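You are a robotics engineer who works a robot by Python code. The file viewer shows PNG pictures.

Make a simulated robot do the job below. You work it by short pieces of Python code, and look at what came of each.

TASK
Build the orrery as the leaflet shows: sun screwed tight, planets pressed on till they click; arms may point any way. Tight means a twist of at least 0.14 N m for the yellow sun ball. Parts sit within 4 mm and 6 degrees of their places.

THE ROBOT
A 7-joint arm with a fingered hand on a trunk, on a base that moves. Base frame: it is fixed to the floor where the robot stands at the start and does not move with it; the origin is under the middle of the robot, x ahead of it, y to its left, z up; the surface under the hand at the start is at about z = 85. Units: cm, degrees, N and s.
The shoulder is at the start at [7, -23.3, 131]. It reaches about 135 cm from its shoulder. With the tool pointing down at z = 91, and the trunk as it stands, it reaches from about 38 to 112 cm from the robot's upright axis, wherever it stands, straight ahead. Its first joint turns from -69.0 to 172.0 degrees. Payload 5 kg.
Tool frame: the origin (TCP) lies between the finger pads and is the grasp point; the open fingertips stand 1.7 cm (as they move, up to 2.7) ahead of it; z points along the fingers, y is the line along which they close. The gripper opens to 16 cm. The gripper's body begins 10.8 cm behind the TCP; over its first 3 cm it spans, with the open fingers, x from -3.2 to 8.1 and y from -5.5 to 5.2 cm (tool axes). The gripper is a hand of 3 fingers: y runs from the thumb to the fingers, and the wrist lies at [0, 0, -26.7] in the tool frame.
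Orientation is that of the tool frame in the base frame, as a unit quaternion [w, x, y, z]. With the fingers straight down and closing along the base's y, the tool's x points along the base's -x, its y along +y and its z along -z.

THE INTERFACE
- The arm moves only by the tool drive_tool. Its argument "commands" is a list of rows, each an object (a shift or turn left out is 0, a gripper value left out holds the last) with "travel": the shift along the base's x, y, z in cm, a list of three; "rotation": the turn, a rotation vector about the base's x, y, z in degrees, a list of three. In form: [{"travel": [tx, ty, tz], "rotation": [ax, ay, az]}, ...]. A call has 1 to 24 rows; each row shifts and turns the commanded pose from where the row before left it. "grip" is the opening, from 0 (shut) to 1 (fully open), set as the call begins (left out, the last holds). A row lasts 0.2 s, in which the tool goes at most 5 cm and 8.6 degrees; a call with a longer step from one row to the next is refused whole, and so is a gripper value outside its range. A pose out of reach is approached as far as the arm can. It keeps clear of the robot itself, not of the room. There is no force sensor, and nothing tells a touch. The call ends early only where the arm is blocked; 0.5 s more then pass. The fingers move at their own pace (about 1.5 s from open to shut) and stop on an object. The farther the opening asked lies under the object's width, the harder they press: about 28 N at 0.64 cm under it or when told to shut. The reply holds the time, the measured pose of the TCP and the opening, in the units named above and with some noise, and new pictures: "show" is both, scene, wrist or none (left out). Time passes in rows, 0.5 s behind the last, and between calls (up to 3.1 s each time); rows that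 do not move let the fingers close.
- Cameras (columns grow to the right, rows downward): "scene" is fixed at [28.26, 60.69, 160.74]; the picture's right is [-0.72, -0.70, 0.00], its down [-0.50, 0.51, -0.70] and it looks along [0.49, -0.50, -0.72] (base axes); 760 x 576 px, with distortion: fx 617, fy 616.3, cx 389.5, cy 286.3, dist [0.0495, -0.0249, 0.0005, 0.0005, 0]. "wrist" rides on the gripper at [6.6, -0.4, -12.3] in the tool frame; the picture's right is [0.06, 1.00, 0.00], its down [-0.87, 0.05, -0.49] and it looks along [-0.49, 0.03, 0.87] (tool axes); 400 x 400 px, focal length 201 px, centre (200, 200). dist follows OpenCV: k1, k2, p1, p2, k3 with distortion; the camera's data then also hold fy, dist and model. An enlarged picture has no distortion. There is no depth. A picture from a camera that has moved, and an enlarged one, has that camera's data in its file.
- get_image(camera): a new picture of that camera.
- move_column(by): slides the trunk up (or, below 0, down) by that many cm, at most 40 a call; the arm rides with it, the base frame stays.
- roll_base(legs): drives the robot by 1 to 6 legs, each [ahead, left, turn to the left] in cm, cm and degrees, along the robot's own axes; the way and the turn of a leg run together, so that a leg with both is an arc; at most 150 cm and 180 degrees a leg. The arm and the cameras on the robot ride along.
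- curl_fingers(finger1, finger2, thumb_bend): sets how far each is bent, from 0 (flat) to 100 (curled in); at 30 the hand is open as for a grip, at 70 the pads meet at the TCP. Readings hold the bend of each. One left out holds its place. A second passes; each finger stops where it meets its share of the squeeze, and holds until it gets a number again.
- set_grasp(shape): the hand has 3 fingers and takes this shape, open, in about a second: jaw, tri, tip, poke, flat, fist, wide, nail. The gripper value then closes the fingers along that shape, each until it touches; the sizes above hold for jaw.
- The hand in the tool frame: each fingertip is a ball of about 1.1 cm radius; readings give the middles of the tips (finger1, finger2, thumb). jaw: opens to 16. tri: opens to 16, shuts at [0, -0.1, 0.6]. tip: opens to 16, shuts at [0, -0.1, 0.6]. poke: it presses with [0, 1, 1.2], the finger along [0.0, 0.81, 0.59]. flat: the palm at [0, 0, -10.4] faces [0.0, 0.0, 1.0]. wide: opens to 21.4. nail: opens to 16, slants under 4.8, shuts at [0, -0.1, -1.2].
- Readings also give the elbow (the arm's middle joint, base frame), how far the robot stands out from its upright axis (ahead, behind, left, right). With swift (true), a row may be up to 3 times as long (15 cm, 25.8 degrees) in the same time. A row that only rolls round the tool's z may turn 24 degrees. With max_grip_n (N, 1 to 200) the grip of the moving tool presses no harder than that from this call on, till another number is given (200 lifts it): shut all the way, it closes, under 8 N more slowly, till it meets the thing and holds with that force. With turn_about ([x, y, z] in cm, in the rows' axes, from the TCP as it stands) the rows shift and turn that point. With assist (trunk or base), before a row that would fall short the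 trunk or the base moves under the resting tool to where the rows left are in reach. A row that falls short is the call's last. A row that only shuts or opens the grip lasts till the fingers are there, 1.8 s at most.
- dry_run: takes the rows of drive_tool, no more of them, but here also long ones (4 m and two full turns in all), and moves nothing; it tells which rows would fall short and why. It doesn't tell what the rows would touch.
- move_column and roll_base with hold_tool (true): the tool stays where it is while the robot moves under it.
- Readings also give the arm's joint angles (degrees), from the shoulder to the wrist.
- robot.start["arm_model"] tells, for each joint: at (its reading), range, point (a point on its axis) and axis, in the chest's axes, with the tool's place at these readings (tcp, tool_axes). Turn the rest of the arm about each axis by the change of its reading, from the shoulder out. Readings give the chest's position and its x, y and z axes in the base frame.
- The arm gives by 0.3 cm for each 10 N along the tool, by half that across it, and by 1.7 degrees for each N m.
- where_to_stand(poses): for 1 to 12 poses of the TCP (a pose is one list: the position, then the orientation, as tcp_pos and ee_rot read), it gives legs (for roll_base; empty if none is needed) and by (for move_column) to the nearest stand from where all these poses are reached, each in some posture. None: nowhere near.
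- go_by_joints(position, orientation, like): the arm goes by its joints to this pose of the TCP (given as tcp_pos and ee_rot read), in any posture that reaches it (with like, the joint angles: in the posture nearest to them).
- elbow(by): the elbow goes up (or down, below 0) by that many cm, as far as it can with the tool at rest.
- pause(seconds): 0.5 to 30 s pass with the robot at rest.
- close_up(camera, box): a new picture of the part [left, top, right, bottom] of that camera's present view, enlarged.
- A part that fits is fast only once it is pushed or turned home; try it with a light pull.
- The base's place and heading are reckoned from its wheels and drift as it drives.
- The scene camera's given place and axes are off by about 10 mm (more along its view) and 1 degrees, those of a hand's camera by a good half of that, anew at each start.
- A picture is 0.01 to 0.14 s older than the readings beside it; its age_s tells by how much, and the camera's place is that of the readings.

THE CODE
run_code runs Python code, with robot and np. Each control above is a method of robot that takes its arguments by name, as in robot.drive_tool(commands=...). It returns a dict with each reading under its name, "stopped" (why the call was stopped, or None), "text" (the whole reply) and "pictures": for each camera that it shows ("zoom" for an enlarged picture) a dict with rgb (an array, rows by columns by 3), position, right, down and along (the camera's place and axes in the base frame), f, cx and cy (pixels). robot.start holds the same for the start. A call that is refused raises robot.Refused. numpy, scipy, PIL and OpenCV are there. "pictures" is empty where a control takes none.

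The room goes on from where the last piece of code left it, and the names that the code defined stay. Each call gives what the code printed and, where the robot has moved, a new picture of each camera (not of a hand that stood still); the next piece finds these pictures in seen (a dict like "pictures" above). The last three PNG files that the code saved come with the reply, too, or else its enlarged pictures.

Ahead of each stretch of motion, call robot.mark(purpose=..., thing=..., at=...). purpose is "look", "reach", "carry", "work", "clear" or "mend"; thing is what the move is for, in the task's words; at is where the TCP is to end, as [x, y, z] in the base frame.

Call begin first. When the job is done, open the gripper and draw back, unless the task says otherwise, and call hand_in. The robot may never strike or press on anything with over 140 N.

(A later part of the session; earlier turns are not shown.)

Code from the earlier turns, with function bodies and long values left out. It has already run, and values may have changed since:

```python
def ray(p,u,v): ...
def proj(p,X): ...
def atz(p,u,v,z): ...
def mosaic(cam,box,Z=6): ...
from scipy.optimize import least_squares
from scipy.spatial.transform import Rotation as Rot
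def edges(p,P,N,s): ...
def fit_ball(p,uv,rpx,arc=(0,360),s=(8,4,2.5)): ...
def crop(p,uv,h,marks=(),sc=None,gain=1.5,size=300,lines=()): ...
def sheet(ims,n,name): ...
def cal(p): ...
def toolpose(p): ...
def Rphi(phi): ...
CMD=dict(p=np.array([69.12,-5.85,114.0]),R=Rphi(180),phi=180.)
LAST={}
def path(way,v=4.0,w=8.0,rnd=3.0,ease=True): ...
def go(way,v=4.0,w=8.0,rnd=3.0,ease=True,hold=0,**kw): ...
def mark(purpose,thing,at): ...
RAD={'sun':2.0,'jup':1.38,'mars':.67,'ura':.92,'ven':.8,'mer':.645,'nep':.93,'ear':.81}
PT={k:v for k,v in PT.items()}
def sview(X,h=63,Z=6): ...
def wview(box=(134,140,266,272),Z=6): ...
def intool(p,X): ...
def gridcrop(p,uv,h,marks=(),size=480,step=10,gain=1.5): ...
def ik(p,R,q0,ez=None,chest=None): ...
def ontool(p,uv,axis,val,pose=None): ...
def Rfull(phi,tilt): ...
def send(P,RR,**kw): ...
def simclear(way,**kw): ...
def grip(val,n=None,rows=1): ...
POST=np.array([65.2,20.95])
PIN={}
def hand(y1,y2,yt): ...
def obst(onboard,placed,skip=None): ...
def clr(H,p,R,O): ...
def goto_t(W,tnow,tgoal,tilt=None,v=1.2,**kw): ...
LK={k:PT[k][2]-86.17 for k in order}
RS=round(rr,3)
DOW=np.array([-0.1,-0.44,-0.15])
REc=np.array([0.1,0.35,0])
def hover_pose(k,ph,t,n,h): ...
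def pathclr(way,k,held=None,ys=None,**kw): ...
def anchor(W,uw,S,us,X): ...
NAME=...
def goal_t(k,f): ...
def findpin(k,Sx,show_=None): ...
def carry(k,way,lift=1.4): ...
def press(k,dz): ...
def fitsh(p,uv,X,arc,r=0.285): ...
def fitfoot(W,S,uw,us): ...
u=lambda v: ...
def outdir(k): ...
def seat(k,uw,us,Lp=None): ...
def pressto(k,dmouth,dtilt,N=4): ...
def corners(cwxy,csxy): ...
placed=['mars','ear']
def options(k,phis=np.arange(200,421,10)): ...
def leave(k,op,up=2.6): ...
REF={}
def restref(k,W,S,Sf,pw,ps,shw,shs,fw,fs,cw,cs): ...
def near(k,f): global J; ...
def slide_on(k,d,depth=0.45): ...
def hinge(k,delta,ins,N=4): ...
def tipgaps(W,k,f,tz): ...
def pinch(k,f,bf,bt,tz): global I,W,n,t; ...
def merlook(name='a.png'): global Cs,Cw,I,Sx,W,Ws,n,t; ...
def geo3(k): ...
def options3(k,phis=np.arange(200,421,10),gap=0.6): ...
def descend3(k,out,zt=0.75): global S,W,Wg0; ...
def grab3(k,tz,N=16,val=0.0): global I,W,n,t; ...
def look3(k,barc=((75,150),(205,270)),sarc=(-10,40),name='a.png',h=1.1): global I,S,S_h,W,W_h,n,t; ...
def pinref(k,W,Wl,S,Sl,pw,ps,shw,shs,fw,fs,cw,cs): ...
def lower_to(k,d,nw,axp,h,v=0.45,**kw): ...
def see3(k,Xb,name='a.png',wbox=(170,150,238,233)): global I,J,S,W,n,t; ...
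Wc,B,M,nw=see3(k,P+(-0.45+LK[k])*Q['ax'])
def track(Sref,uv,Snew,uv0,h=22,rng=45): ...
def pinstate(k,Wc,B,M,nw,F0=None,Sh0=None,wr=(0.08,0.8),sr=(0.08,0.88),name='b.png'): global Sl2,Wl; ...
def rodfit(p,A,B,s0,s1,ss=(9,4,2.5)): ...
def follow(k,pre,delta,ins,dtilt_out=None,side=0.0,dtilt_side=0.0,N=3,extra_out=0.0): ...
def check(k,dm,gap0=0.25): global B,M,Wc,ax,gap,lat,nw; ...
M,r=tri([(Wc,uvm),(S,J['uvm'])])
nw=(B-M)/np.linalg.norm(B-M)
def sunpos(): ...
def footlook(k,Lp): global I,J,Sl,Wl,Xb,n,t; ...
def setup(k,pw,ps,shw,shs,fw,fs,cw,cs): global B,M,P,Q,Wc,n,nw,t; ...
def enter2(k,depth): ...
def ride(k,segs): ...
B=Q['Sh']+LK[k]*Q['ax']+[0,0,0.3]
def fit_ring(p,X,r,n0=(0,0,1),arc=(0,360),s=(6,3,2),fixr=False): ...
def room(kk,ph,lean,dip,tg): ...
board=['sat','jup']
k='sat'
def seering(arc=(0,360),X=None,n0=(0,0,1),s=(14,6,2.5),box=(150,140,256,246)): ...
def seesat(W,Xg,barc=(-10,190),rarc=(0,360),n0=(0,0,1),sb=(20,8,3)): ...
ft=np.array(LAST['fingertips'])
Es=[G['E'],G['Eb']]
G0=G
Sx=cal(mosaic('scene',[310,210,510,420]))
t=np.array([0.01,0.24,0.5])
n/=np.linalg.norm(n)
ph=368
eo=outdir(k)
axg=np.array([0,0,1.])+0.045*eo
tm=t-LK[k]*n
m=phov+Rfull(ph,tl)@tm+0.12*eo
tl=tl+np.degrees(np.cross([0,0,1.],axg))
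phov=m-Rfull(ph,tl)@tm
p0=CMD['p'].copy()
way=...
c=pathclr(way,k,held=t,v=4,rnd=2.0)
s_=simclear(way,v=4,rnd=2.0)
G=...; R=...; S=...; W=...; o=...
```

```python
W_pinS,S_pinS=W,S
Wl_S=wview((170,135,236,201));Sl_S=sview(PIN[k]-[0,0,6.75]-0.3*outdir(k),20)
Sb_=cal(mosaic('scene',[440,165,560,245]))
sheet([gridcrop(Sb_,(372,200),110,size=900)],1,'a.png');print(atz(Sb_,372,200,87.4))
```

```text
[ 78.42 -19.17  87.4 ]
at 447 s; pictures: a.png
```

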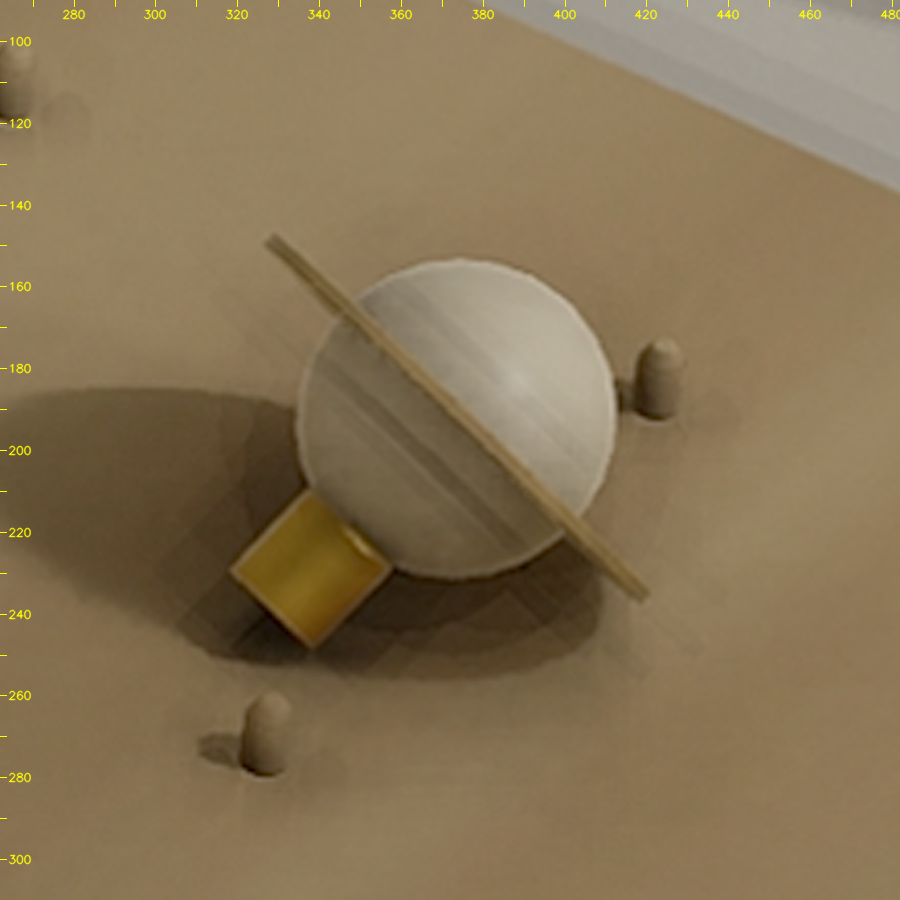

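```python
Ss=sview(np.array([78.3,-18.9,87.76]),24);ub=np.array([374,192.5])+[Ss['cx']-Sb_['cx'],Ss['cy']-Sb_['cy']]
ub,ab,Eb,eb=fit_ball(Ss,ub,39,arc=((-120,25),(55,105),(155,215)),s=(5,3,2));Cb=atz(Ss,*ub,87.76);print('ball',Cb,np.sin(ab)*np.linalg.norm(Cb-Ss['position']),eb)
off_=np.array([Ss['cx']-Sb_['cx'],Ss['cy']-Sb_['cy']])
a,d=ray(Ss,*(np.array([328.5,238.8])+off_));b=(Cb-a)@d;Mm=a+d*b;print('mouth at the ball depth',Mm,np.linalg.norm(Mm-Cb));aS=(Cb-Mm)/np.linalg.norm(Cb-Mm);print('axis',aS,np.degrees(np.arcsin(aS[2])),np.degrees(np.arctan2(aS[1],aS[0]))%360)
for q in((327,277),(422.5,189.5)): print('peg',atz(Sb_,*q,86.17))
a,d=ray(Sb_,328,260);pg_=atz(Sb_,327,277,86.17);print('peg top',a+d*((pg_-a)[:2]@d[:2])/(d[:2]@d[:2]))
def Rtilt(psi,ang): return np.cross([0,0,1.],[np.cos(np.radians(psi)),np.sin(np.radians(psi)),0])*ang
for psi in(195,205,215,225):
    Rn=Rfull(psi+90,Rtilt(psi,52)+np.cross([0,0,1.],outdir('sat'))*3);C=PIN['sat']+[0,0,1.3];p=C+DOW-Rn@np.array([0,0.35,0.85])
    H=hand(1.75,1.75,-1.6);O=obst(board,placed,'sat')
    cl=[round(clr(H,p-DOW+[0,0,dz],Rn,O),1) for dz in(3,0,-1.8)]
    rv=np.degrees(Rot.from_matrix(Rn@CMD['R'].T).as_rotvec())
    r=robot.dry_run(commands=[dict(travel=(p-CMD['p']+[0,0,6]).tolist(),rotation=rv.tolist()),dict(travel=[0,0,-8],rotation=[0,0,0])])
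    q=np.array(LAST['joint angles'])
    for s in np.linspace(0.05,1,20): q,e=ik(CMD['p']*(1-s)+p*s+[-0.5,0.35,0.1],Rot.from_rotvec(np.radians(rv*s)).as_matrix()@CMD['R'],q)
    print(psi,cl,r['text'][:200],q.round(0),e)
print([j['range'] for j in robot.start['arm_model']['joints']] if 'joints' in robot.start['arm_model'] else robot.start['arm_model'])
```

```text
ball [ 78.37 -19.1   87.76] 1.2049102326541543 0.0994100722966138
mouth at the ball depth [ 78.8  -17.64  86.51] 1.9725360906135074
axis [-0.22 -0.74  0.64] 39.464626549591635 253.2513998675396
peg [ 77.9  -16.48  86.17]
peg [ 78.45 -22.09  86.17]
peg top [ 77.94 -16.45  86.84]
195 [2.9, 2.1, 2.6] every row is in reach
fingertips at the last pose, as now bent (base frame): [[78.2, 15.2, 95.3], [77.3, 18.1, 95.3], [81.0, 17.5, 99.4]] [ 137.   23. -113.  118.  -67.  -12.    1.] 8.364895664669802e-05
205 [3.9, 3.5, 3.9] every row is in reach
fingertips at the last pose, as now bent (base frame): [[78.5, 15.1, 95.3], [77.2, 17.7, 95.3], [80.9, 17.7, 99.4]] [ 135.   30. -111.  119.  -60.  -13.  -12.] 7.790156287512673e-05
215 [4.0, 3.0, 3.2] every row is in reach
fingertips at the last pose, as now bent (base frame): [[78.9, 15.0, 95.3], [77.1, 17.4, 95.3], [80.8, 18.0, 99.4]] [ 133.   35. -109.  120.  -54.  -11.  -25.] 6.610463896095098e-05
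225 [2.9, 1.7, 1.9] every row is in reach
fingertips at the last pose, as now bent (base frame): [[79.3, 14.9, 95.3], [77.1, 17.0, 95.3], [80.6, 18.2, 99.4]] [ 130.   40. -108.  119.  -47.   -6.  -38.] 5.42812596506792e-05
{'at': [115.7, 27.38, -100.59, 109.93, -83.74, 21.63, 81.64], 'range': [[-66.0, 170.0], [-23.0, 147.0], [-147.0, 147.0], [2.0, 144.0], [-84.0, 84.0], [-115.0, 115.0], [-172.0, 172.0]], 'point': [[6.39, -14.14, 0.13], [6.39, -22.93, 0.15], [19.84, -30.66, 6.73], [53.06, -45.4, 22.18], [64.39, -4.46, 19.16], [67.9, -5.01, 10.43], [67.95, -5.04, 4.93]], 'axis': [[0.0, -1.0, 0.003], [0.4378, -0.0027, -0.8991], [0.7984, -0.4587, 0.3901], [-0.3544, 0.1659, 0.9203], [0.9165, -0.1336, 0.3771], [0.1458, 0.9893, -0.0037], [0.0085, -0.0049, -1.0]], 'slides': [False, False, False, False, False, False, False], 'tcp': [68.13, -5.14, -16.24], 'tool_axes': [[-1.0, 0.0003, -0.0085], [0.0004, 1.0, -0.0049], [0.0085, -0.0049, -1.0]]}
at 447 s; pictures: scene, wrist, 2122_zoom.png
```

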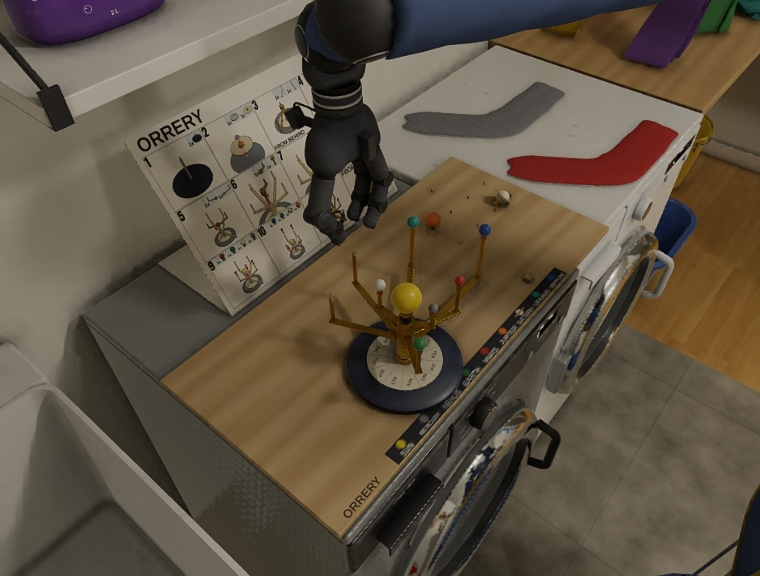

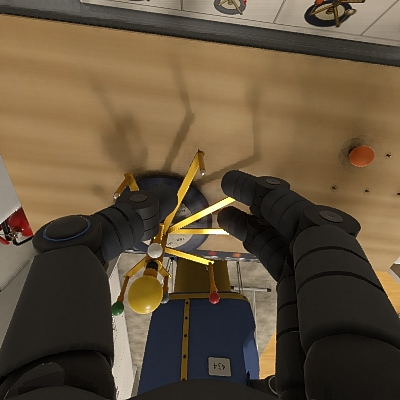

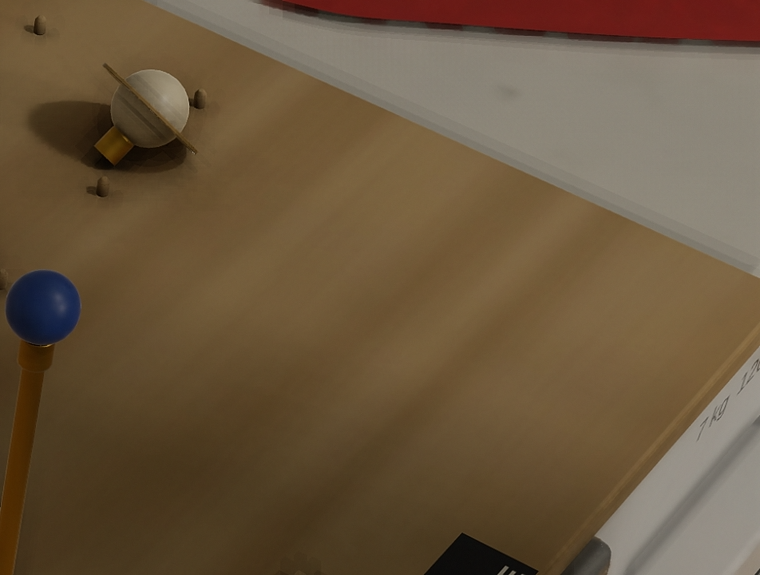

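```python
PT['sat']=Cb.copy();RAD['sat']=1.2;aS=np.array([np.cos(np.radians(253))*0.784,np.sin(np.radians(253))*0.784,0.621])
ph=163;tl=-10*aS-REc;Rn=Rfull(ph,tl+REc);tg=np.array([0,0.36,0.88]);pg=PT[k]+DOW-Rn@tg
print('axis in tool',Rn.T@aS,'x axis',Rn[:,0])
p0=CMD['p'].copy()
way=[(p0+[-0.3,-5,3.3],340,CMD['tilt']*0.5),(np.array([78.5,-5,105.0]),275,-REc),(pg+[0,0,8.5],185,tl*0.7),(pg+[0,0,2.8],ph,tl)]
c=pathclr(way,k,ys=(3,3,-3.1),v=4,w=8.2,rnd=3);s_=simclear(way+[(pg,ph,tl)],v=4,w=8.2,rnd=3)
if c>0.8 and s_>2.2:
    mark('mend',NAME[k],pg);go(way,v=4,w=8.2,rnd=3,grip=0.24,max_grip_n=12)
    W=wview((150,135,256,246));o,R=toolpose(W);S=sview(PT[k]+[0,0,1],30)
    sheet([gridcrop(W,proj(W,PT[k]-[0,0.35,0])[0],240,size=700,step=20),crop(S,proj(S,PT[k]+[0,0,1])[0],135,size=700)],2,'a.png')
```

```text
axis in tool [ 0.   -0.78 -0.62] x axis [-0.91  0.39  0.14]
clearance [ 5.8  5.4  5.2  5.1  5.   4.9  5.   5.4  6.   6.9  8.   8.6  8.7  8.8  9.   9.2  9.6 10.1 10.8 11.1 11.  11.1 11.2 11.2 10.7  9.8  9.3  8.9]
shelf room min 4.86 end 10.73 [ 139.   43. -133.  100.  -81.   39.   82.]
t 453.6 tcp [78.39, -19.86, 91.4] err [0.15 0.05 0.12] rot [ 0.2  -0.21 -0.5 ] w 3.86 tips [[1.54, 3.01, 0.59], [-1.53, 2.97, 0.58], [-0.03, -3.11, 0.47]] j [144.2, 40.2, -138.4, 99.3, -77.9, 43.5, 81.8]
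at 454 s; pictures: scene, wrist, a.png
```

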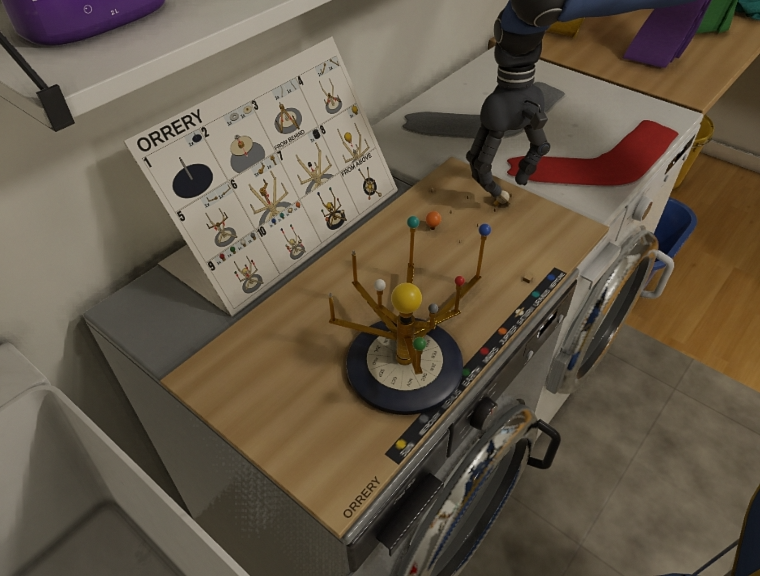

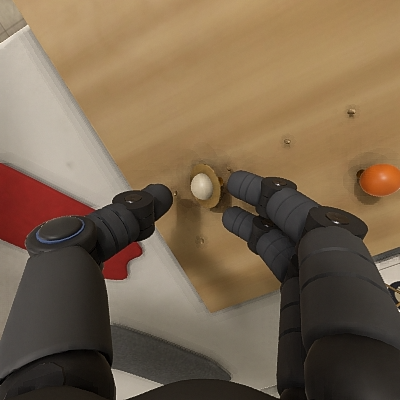

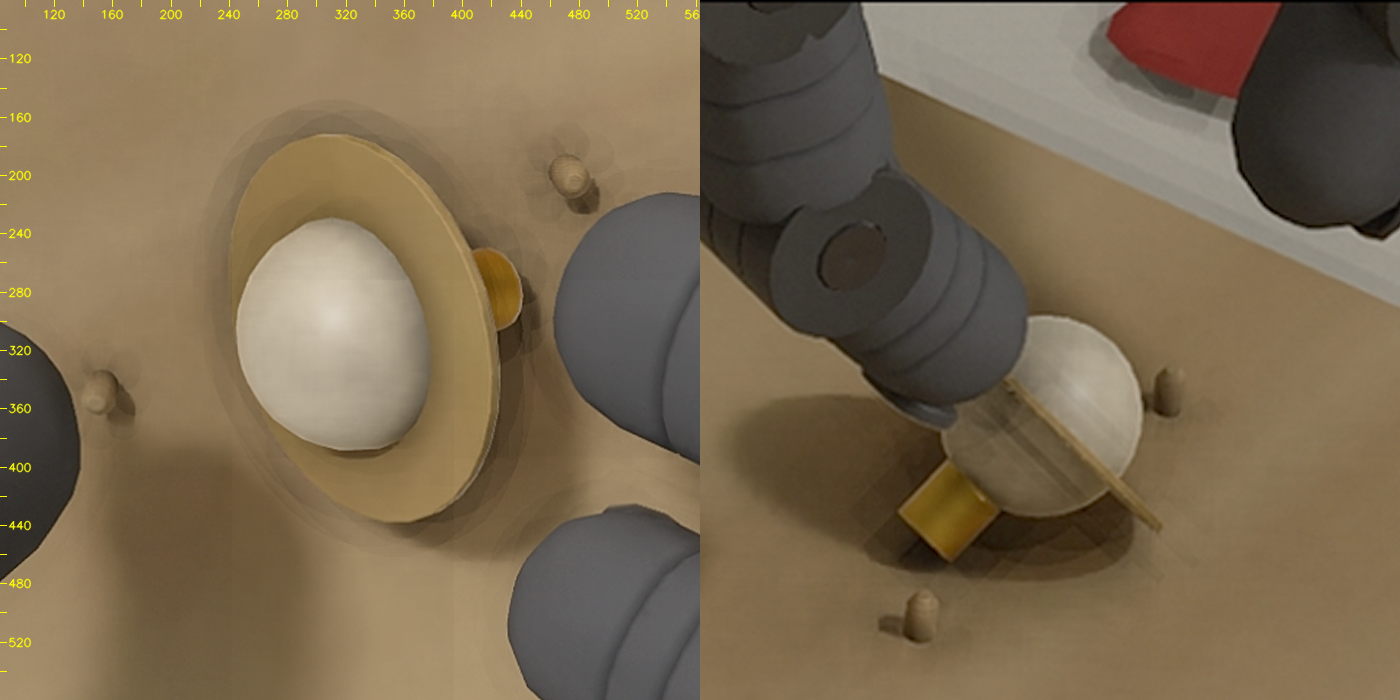

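```python
def ring_pts(C,a,r,h,th,ref):
    e1=ref-a*(ref@a);e1/=np.linalg.norm(e1);e2=np.cross(a,e1);return C+h*a+r*(np.cos(th)[:,None]*e1+np.sin(th)[:,None]*e2)
def satfit(views,C,a,free_depth=True,ss=(6,3,2),occ=None):
    """ball outline, ring outline and socket's mouth, jointly; points hidden by the planet itself or by the hand are left out"""
    C=np.array(C,float);a=np.array(a,float);a/=np.linalg.norm(a);b1=np.cross(a,[1,0.3,0.1]);b1/=np.linalg.norm(b1);b2=np.cross(a,b1);rb=RAD['sat'];L=LK['sat']
    th=np.radians(np.arange(0,360,4.));x=np.zeros(5)
    def model(x,p):
        c=C+x[:3];n_=a+x[3]*b1+x[4]*b2;n_/=np.linalg.norm(n_);o=p['position'];v=(o-c);D=np.linalg.norm(v);v/=D
        X1=ring_pts(c+v*rb*rb/D,v,rb*np.sqrt(1-rb*rb/D/D),0,th,b1)
        X2=ring_pts(c,n_,2.0,0,th,v);side=np.sign(v@n_);X2=X2+np.where(np.cos(th)>0,-1,1)[:,None]*side*0.045*n_
        X3=ring_pts(c,n_,RS,-L,th,v);return np.vstack([X1,X2,X3]),c,n_,v
    for s in ss:
        obs=[]
        for p in views:
            X,c,n_,v=model(x,p);o=p['position'];Dd=X-o;dist=np.linalg.norm(Dd,axis=1);Dd/=dist[:,None];m=len(th);kind=np.repeat([0,1,2],m)
            tb=Dd@(c-o);db=np.linalg.norm(o+Dd*tb[:,None]-c,axis=1);tr=((c-o)@n_)/(Dd@n_);dr=np.linalg.norm(o+Dd*tr[:,None]-c,axis=1)
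            ok=np.ones(3*m,bool)
            ok[kind==0]&=~((tr<dist+0.25)&(dr<2.12))[kind==0];ok[kind==0]&=(np.abs(dr-2.0)>0.12)[kind==0]&(((X-c)@n_)>-0.9)[kind==0]
            ok[kind==1]&=(db>rb+0.12)[kind==1]
            ok[kind==2]&=((db>rb+0.1)&(dr>2.12))[kind==2]&(np.cos(th)*np.sign(v@n_)>0.1)
            if occ is not None:
                tt=np.clip((occ[None,:,:3]-o)@np.eye(3),-1e9,1e9)[0];tq=Dd@tt.T;dq=np.sqrt(np.maximum((tt**2).sum(1)[None]-tq**2,0))
                ok&=~((dq<occ[None,:,3]+0.12)&(tq<dist[:,None]+1.0)).any(1)
            P0=proj(p,X);T=np.vstack([np.roll(P0[i*m:(i+1)*m],-1,0)-np.roll(P0[i*m:(i+1)*m],1,0) for i in range(3)]);T/=np.linalg.norm(T,axis=1)[:,None];N=np.c_[T[:,1],-T[:,0]]
            h_,w_=p['rgb'].shape[:2];ok&=(P0[:,0]>8)&(P0[:,0]<w_-8)&(P0[:,1]>8)&(P0[:,1]<h_-8)
            E,_=edges(p,P0[ok],N[ok],s*(1 if p['cam']=='wrist' else 0.7));obs.append((p,ok,E,N[ok]))
        def res(x):
            r=[((proj(p,model(x,p)[0][ok])-E)*N).sum(1) for p,ok,E,N in obs]
            if not free_depth: r.append([300*(x[:3]@views[0]['along'])])
            return np.concatenate(r)
        x=least_squares(res,x,loss='cauchy',f_scale=0.6,x_scale=0.02).x
    _,c,n_,_=model(x,views[0]);return c,n_,[q[2] for q in obs],round(float(np.median(np.abs(res(x)))),2)
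def handocc(W):
    o,R=toolpose(W);ft=LAST['fingertips'];H=hand(ft[0][1],ft[1][1],ft[2][1]);return np.c_[o+H[:,:3]@R.T,H[:,3]]
o,R=toolpose(W);C0=atz(W,324,308,PT[k][2]);c,a_,Es,e=satfit([W],C0,aS,occ=handocc(W),ss=(8,4,2.5))
print('in tool by size',intool(W,c),'by z',intool(W,atz(W,*proj(W,c)[0],PT[k][2])),'axis',a_,R.T@a_,e)
print('peg tops',intool(W,atz(W,475,203,86.84)),intool(W,atz(W,151,353,86.84)))
sheet([crop(W,proj(W,c)[0],200,Es,size=700)],1,'a.png')
```

```text
in tool by size [-0.14  0.48  3.56] by z [-0.19  0.48  3.67] axis [-0.22 -0.73  0.64] [-0.01 -0.76 -0.65] 0.28
peg tops [1.19 2.68 4.76] [-1.49 -2.19  4.44]
at 454 s; pictures: a.png
```

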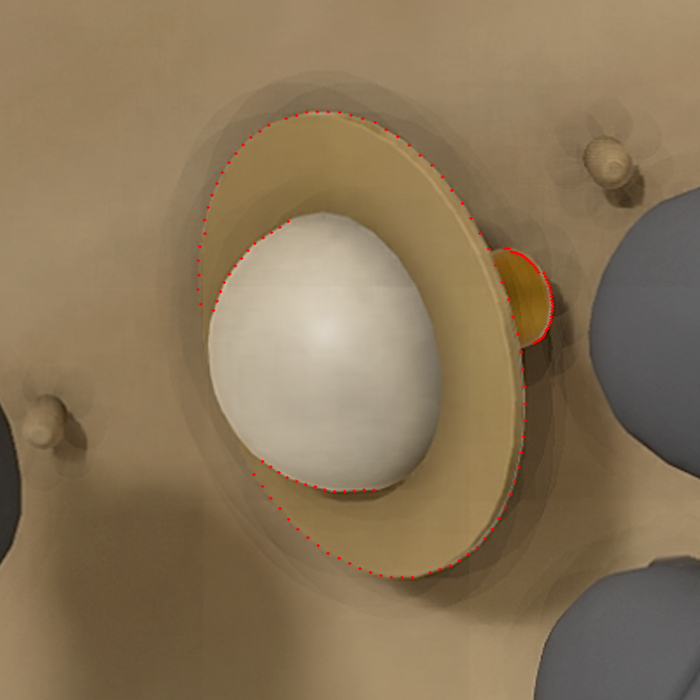

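```python
mark('reach',NAME[k],CMD['p']-[0,0,2.75])
goto_t(W,np.array([-0.16,0.48,3.6]),np.array([0,0.35,0.84]))
W=wview((150,155,256,246));o,R=toolpose(W);S=sview(PT[k]+[0,0,0.5],26)
c,a_,Es,e=satfit([W],o+R@np.array([0,0.35,0.84]),a_,occ=handocc(W),ss=(12,5,2.5))
print('in tool by size',intool(W,c),'by z',intool(W,atz(W,*proj(W,c)[0],PT[k][2])),'axis',a_,R.T@a_,e)
sheet([crop(W,proj(W,c)[0],250,Es,size=700),crop(S,proj(S,PT[k]+[0,0,0.5])[0],115,size=700)],2,'a.png')
```

```text
move [-0.12  0.19 -2.76]
t 454.9 tcp [78.27, -19.71, 88.68] err [0.15 0.01 0.15] rot [ 0.12 -0.07 -0.27] w 3.86 tips [[1.54, 3.01, 0.59], [-1.53, 2.97, 0.58], [-0.03, -3.11, 0.47]] j [142.7, 40.9, -138.5, 100.8, -75.9, 41.7, 83.5] 
in tool by size [0.02 0.4  0.9 ] by z [0.01 0.4  0.94] axis [-0.22 -0.74  0.64] [-0.01 -0.77 -0.64] 0.18
at 455 s; pictures: scene, wrist, a.png
```

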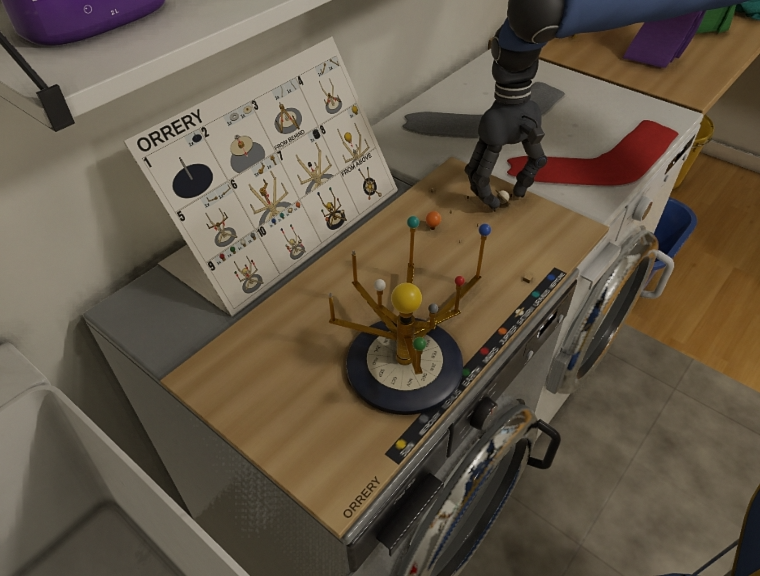

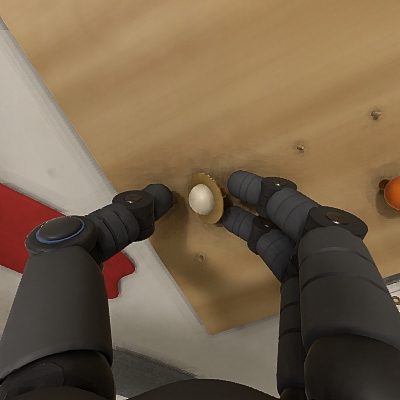

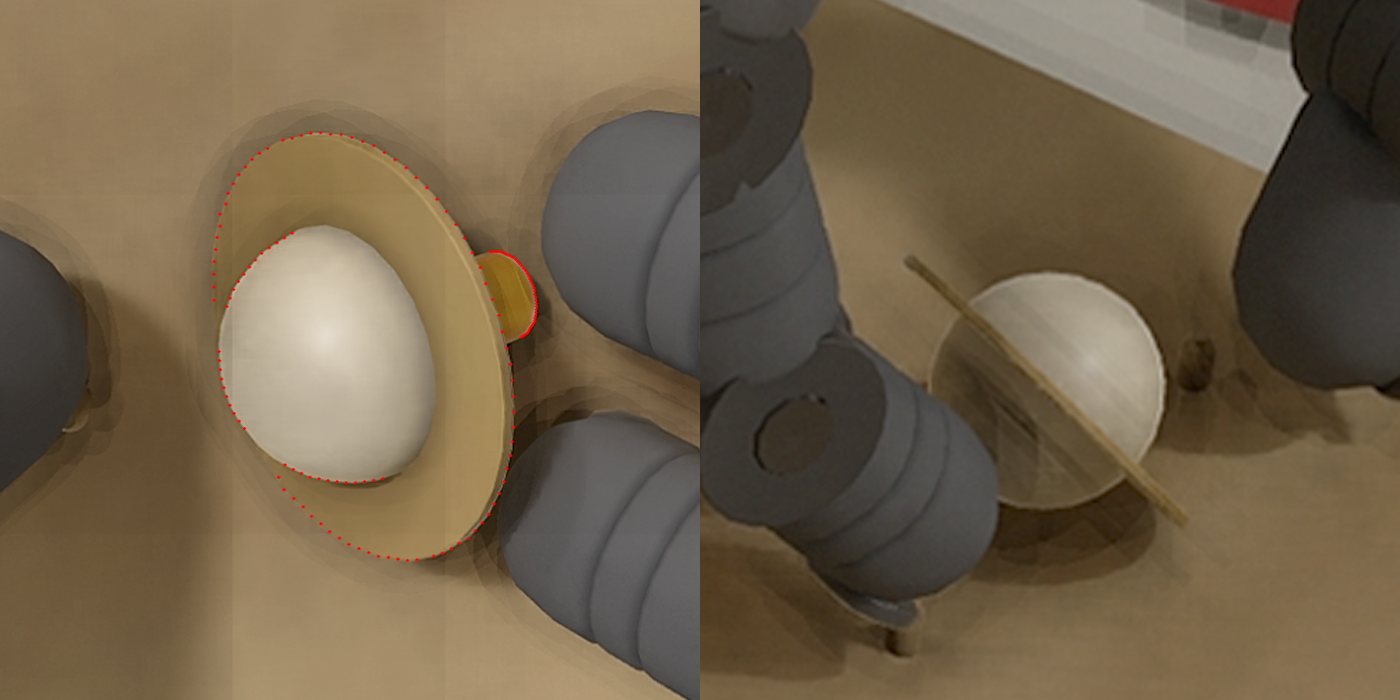

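```python
send([CMD['p']+0.11*CMD['R'][:,2]+0.04*CMD['R'][:,1]],[CMD['R']])
grip(0.03,12)
W=wview((150,155,256,246));o,R=toolpose(W);S=sview(PT[k]+[0,0,0.5],26)
c,a_,Es,e=satfit([W],o+R@np.array([0,0.36,0.8]),a_,occ=handocc(W),ss=(14,6,2.5))
print('in tool by size',intool(W,c),'by z',intool(W,atz(W,*proj(W,c)[0],PT[k][2])),'axis',a_,R.T@a_,e)
sheet([crop(W,proj(W,c)[0],250,Es,size=700),crop(S,proj(S,PT[k]+[0,0,0.5])[0],115,size=700)],2,'a.png')
```

```text
t 455.3 tcp [78.26, -19.63, 88.51] err [0.14 0.05 0.09] rot [ 0.12 -0.07 -0.27] w 3.86 tips [[1.54, 3.01, 0.59], [-1.53, 2.97, 0.58], [-0.03, -3.11, 0.47]] j [142.6, 41.0, -138.5, 100.9, -75.8, 41.6, 83.7] 
t 456.4 tcp [78.24, -19.63, 88.53] err [0.12 0.05 0.11] rot [ 0.12 -0.07 -0.27] w 2.1 tips [[1.49, 1.88, 0.49], [-1.56, 1.76, 0.54], [-0.04, -1.8, 0.3]] j [142.6, 41.0, -138.4, 100.9, -75.8, 41.6, 83.7] 
in tool by size [0.05 0.34 0.75] by z [-0.03  0.35  0.89] axis [-0.28 -0.74  0.61] [ 0.04 -0.79 -0.61] 0.26
at 457 s; pictures: scene, wrist, a.png
```

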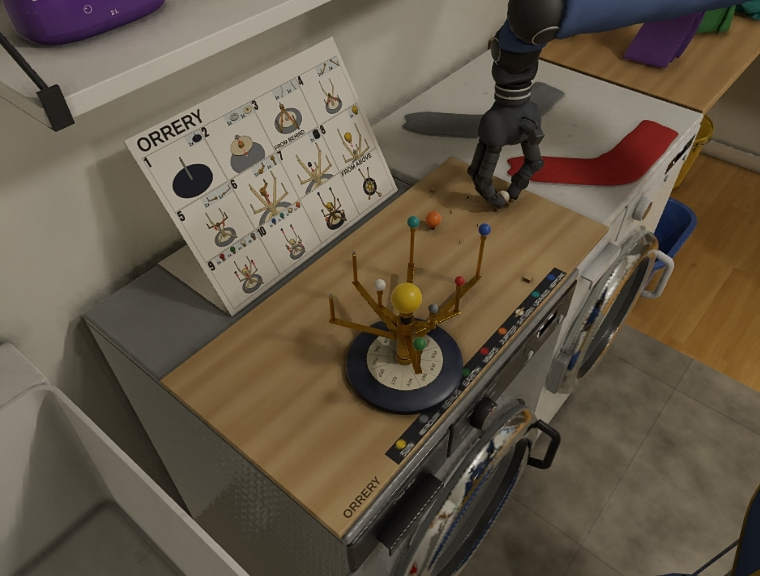

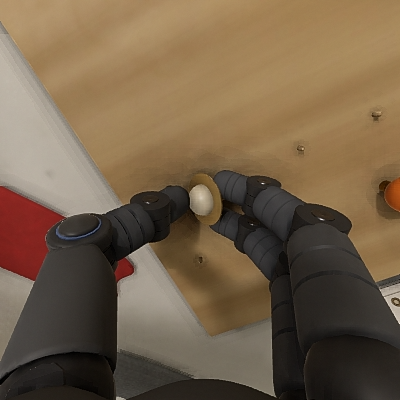

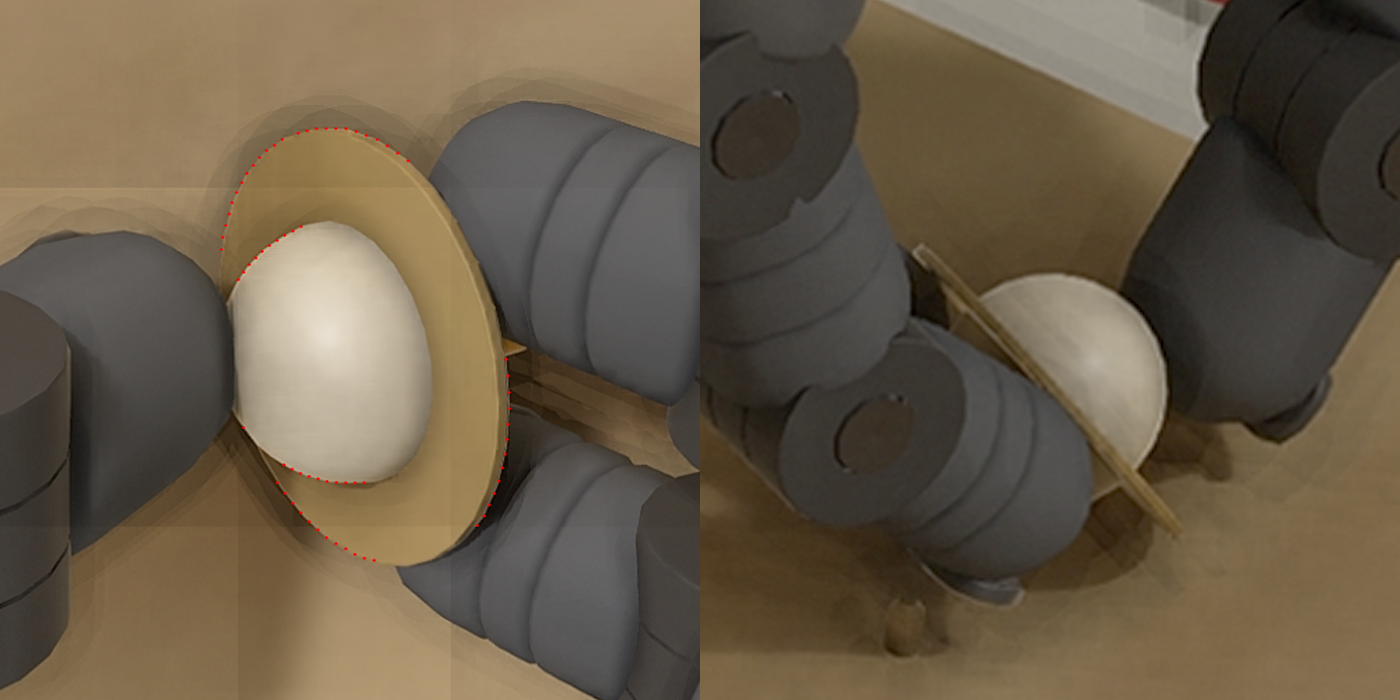

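```python
t=np.array([0.03,0.34,0.78]);n=R.T@a_
Fg=PIN[k]-[0,0,6.75]-0.3*outdir(k)
sheet([gridcrop(Wl_S,proj(Wl_S,Fg-[0,0.35,0])[0],45,size=600,step=5),gridcrop(Sl_S,proj(Sl_S,Fg)[0],35,size=600,step=5)],2,'a.png')
```

```text
at 457 s; pictures: a.png
```

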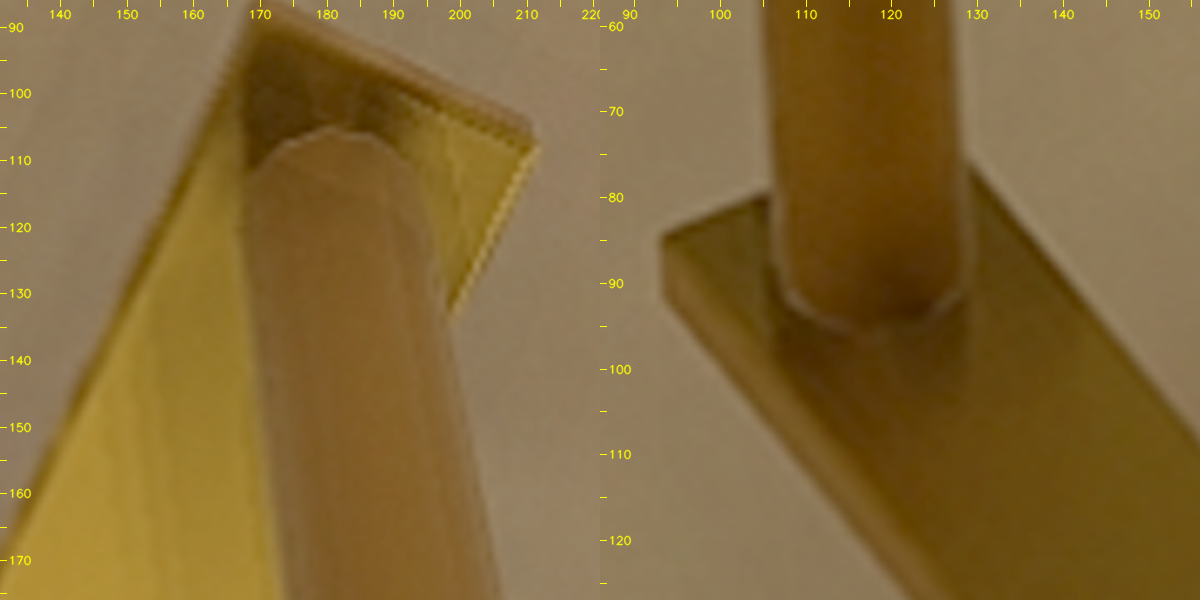

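```python
_=pinref(k,W_pinS,Wl_S,S_pinS,Sl_S,(319,233.3),(224.7,231.8),(316.8,217.3),(226.7,254),(181.2,118.1),(117.7,87.8),(168,89.5),(93,84.7))
Q=REF[k];Q['Sl']=Sl_S;Q['fs']=np.array([117.7,87.8]);Q['now']=(Q['F'],Q['Sh']);P=Q['T'];PIN[k]=P.copy()
def fullhand():
    ft=LAST['fingertips'];H=[hand(ft[0][1],ft[1][1],ft[2][1])]
    H.append([[x,y,z,2.2] for x in(-1.5,1.5) for y in(-3.6,0,3.6) for z in(-9,-12,-15)]+[[0,0,z,4.7] for z in(-18,-22,-27)]+[[6.6,-0.4,-12.3,2.5],[6.6,-0.4,-15,2.5]])
    H.append([[x,y,-7.2,1.6] for x,y in((1.5,4.9),(-1.5,4.9),(0,-4.6))]);H.append([np.r_[t,2.0],np.r_[t-n*1.6,0.55]]);return np.vstack(H)
def tilt_for(ph,axw):
    v=Rphi(ph)@n;c=np.cross(v,axw);return np.degrees(c/np.linalg.norm(c)*np.arccos(v@axw))
ph=297;tlp=tilt_for(ph,Q['ax'])-REc;Rn=Rfull(ph,tlp+REc);tm=t-LK[k]*n;print('tilt',tlp,'wrist toward',np.degrees(np.arctan2(-Rn[1,2],-Rn[0,2]))%360,Rn@n)
phov=P+1.3*Q['ax']+DOW-Rn@tm;p0=CMD['p'].copy();print(phov)
way=[(p0+[0,1.5,10],185,CMD['tilt']*0.5+tlp*0.1),(np.array([79.0,-4,107.0]),245,tlp*0.55),(np.array([79.6,11,107.0]),290,tlp*0.95),(phov+[0,0,3.0],ph,tlp),(phov,ph,tlp)]
CMD['p']=p0+[0,0,2.5];P_,RR_,_=path(way,4,7.8,2.5);H=fullhand();O=obst(['jup'],placed,'sat')
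print(len(P_),[round(clr(H,a-DOW,b,O),1) for a,b in zip(P_,RR_)]);print(max(np.degrees(Rot.from_matrix(b@a.T).magnitude()) for a,b in zip(RR_[:-1],RR_[1:])))
simclear(way,v=4,w=7.8,rnd=2.5);CMD['p']=p0
```

```text
tip by kinematics [79.68 17.19 97.24] [0.037, 0.037] by arm length [79.42 17.38 97.55]
T [79.54 17.27 97.4 ] F [79.23 17.48 90.94] [0.008, 0.008] E [79.76 17.86 90.94] [0.006, 0.006] axis [ 0.05 -0.03  1.  ] pin 5.754 tip 0.724 camera offset [-0.23  0.41  0.06]
tilt [ 22.61 -45.67  -2.6 ] wrist toward 205.2301875692139 [ 0.05 -0.03  1.  ]
[ 79.24  16.58 101.31]
22 [9.9, 10.5, 11.5, 12.2, 12.1, 11.9, 11.9, 11.1, 10.5, 10.1, 9.8, 9.6, 9.1, 7.7, 6.5, 5.7, 5.0, 4.5, 4.4, 5.0, 4.0, 3.7]
7.67861842984348
shelf room min 10.49 end 27.46 [ 151.   21. -130.  120.  -44.   -9.   -6.]
at 457 s; pictures: none, as the robot has not moved
```

```python
mark('carry',NAME[k],phov-[0,0,2.0])
send([p0+[0,0,0.5],p0+[0,0,1.5],p0+[0,0,2.5]],[CMD['R']]*3)
W=wview((150,155,256,246));o,R=toolpose(W)
c,a_,Es,e=satfit([W],o+R@t,R@n,occ=handocc(W),ss=(8,4,2.5));t1,n1=intool(W,c),R.T@a_;print('in tool',t1,n1,e,LAST['grip_width'])
if e<0.5 and np.linalg.norm(t1-t)<0.3 and n1@n>0.99:
    go(way,v=4,w=7.8,rnd=2.5)
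    W=wview((140,145,290,255));o,R=toolpose(W);S=sview(P+[0,0,0.5],50)
    c,a_,Es,e=satfit([W],o+R@t,R@n,occ=handocc(W),ss=(8,4,2.5));print('in tool',intool(W,c),R.T@a_,e)
    sheet([crop(W,(450,330),400,Es,size=750),crop(S,proj(S,P+[0,0,0.5])[0],225,size=750)],2,'a.png')
else: sheet([crop(W,proj(W,c)[0],250,Es,size=700)],1,'a.png')
```

```text
t 457.6 tcp [78.15, -19.59, 91.03] err [0.03 0.09 0.11] rot [ 0.12 -0.07 -0.27] w 1.51 tips [[1.48, 1.81, 0.65], [-1.53, 1.55, 0.48], [0.06, -1.74, 0.36]] j [144.3, 39.9, -138.9, 99.5, -77.1, 43.7, 82.1] 
in tool [0.1  0.35 0.74] [ 0.08 -0.81 -0.59] 0.42 1.51
t 462.6 tcp [79.32, 16.7, 101.34] err [0.08 0.12 0.03] rot [ 0.18  0.41 -0.21] w 1.52 tips [[1.48, 1.71, 0.6], [-1.5, 1.5, 0.51], [0.06, -1.74, 0.36]] j [142.3, 26.4, -118.2, 118.8, -55.4, -10.8, -9.0] 
in tool [0.1  0.36 0.71] [ 0.07 -0.83 -0.56] 0.25
at 463 s; pictures: scene, wrist, a.png
```

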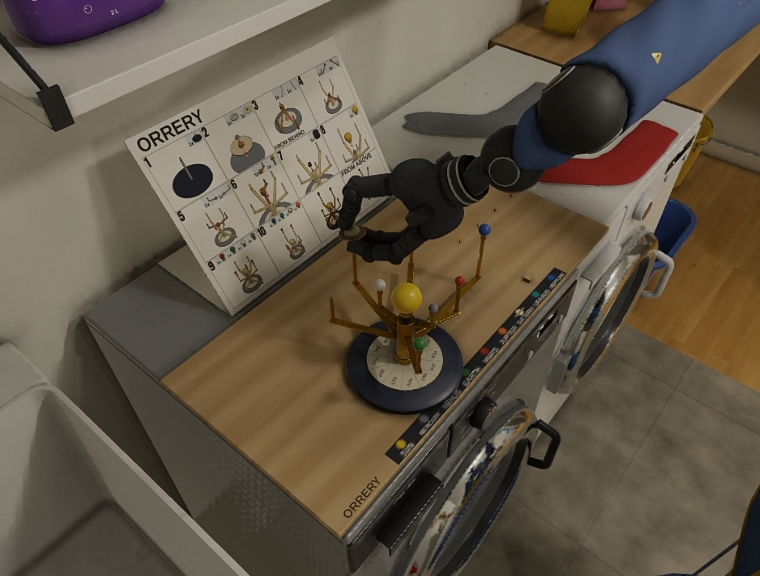

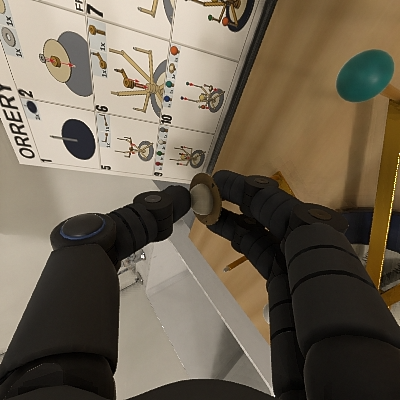

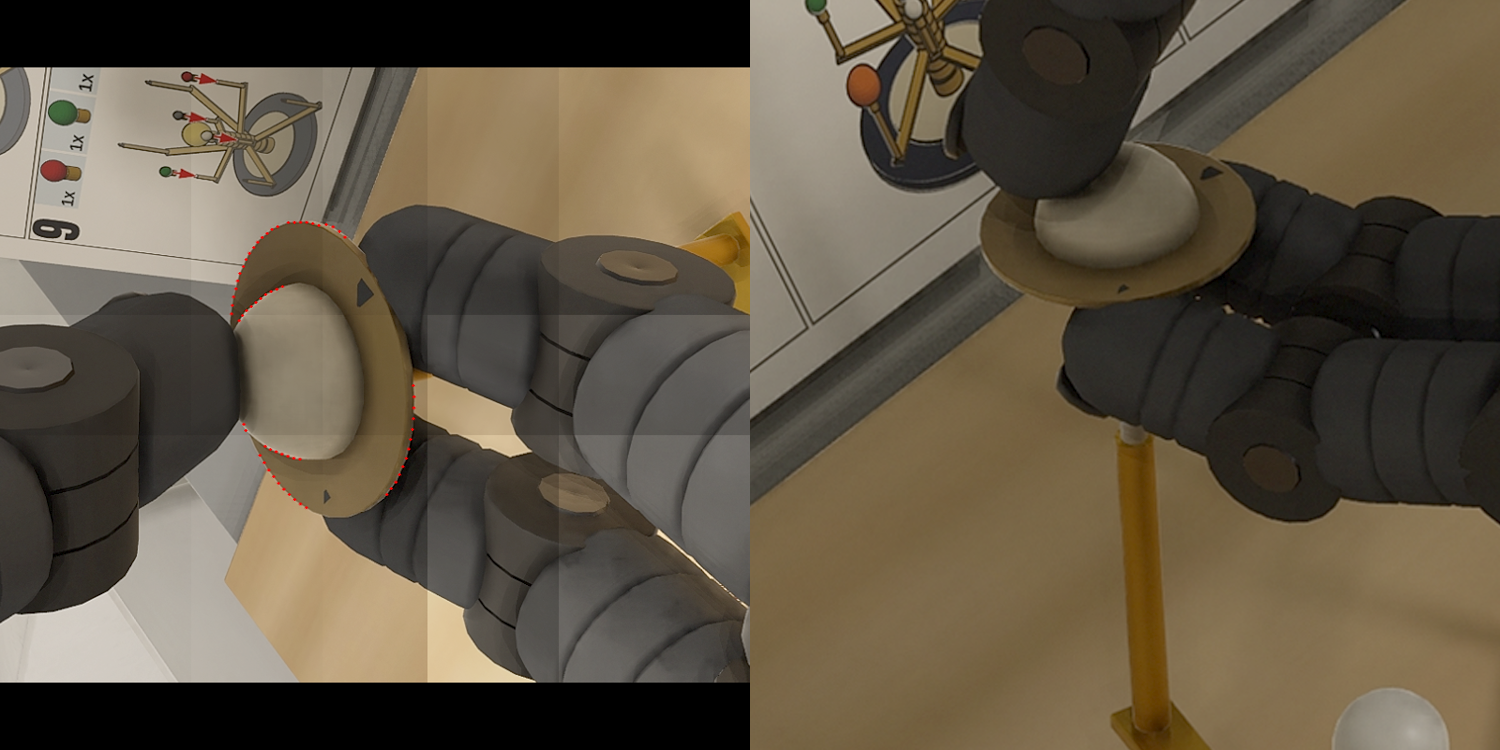

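```python
def satpose(Cg,name=None):
    global W,S,t,n,Wc,B,M,nw
    W=wview((150,155,256,246));o,R=toolpose(W);S=sview(Cg-[0,0,1.0],34);occ=handocc(W)
    c1,a1,E1,e1=satfit([W],o+R@t,R@n,occ=occ,ss=(8,4,2.5))
    occS=occ+np.r_[Cg-c1,0.1];c2,a2,E2,e2=satfit([S],Cg,a1,free_depth=False,occ=occS,ss=(12,6,3,2))
    Wc=anchor(W,proj(W,c1)[0],S,proj(S,c2)[0],Cg);off=Wc['position']-W['position']
    B,nw,Es,e=satfit([Wc,S],c1+off,a1,occ=occ+np.r_[off,0.1],ss=(3,2));M=B-LK['sat']*nw
    t=intool(W,B-off);n=R.T@nw
    print('axis by wrist',a1.round(3),'by scene',a2.round(3),'both',nw.round(3),'errs',e1,e2,e,'| ball',B,'offset',off,'in tool',t,n,'size depth',intool(W,c1))
    return [crop(W,proj(Wc,B)[0],220,[Es[0]],size=600),crop(S,proj(S,B-[0,0,1])[0],140,[Es[1]],size=600)]
Cg=toolpose(W)[0]+toolpose(W)[1]@intool(W,c)+[-0.1,0.38,0.0];t=intool(W,c);n=toolpose(W)[1].T@a_
ims=satpose(Cg)
Wl=wview((250,155,316,221));Wl['position']=Wl['position']+Wc['position']-W['position'];Sl2=sview(Q['F'],20)
pr=np.array([Q['F'],Q['E']])
ims+=[gridcrop(Wl,proj(Wl,Q['F'])[0],70,[proj(Wl,pr)],size=600),gridcrop(Sl2,proj(Sl2,Q['F'])[0],35,[proj(Sl2,pr)],size=600,step=5)];sheet(ims,2,'a.png');print(proj(Wl,pr),proj(Sl2,pr))
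```

```text
axis by wrist [ 0.12 -0.04  0.99] by scene [ 0.12 -0.04  0.99] both [ 0.11 -0.04  0.99] errs 0.24 0.17 0.51 | ball [ 79.63  17.06 100.82] offset [-0.07  0.22  0.22] in tool [0.07 0.36 0.77] [ 0.07 -0.82 -0.56] size depth [0.1  0.36 0.72]
[[156.82 141.33]
 [123.11 135.88]] [[123.97  93.7 ]
 [ 99.21  90.63]]
at 463 s; pictures: a.png
```

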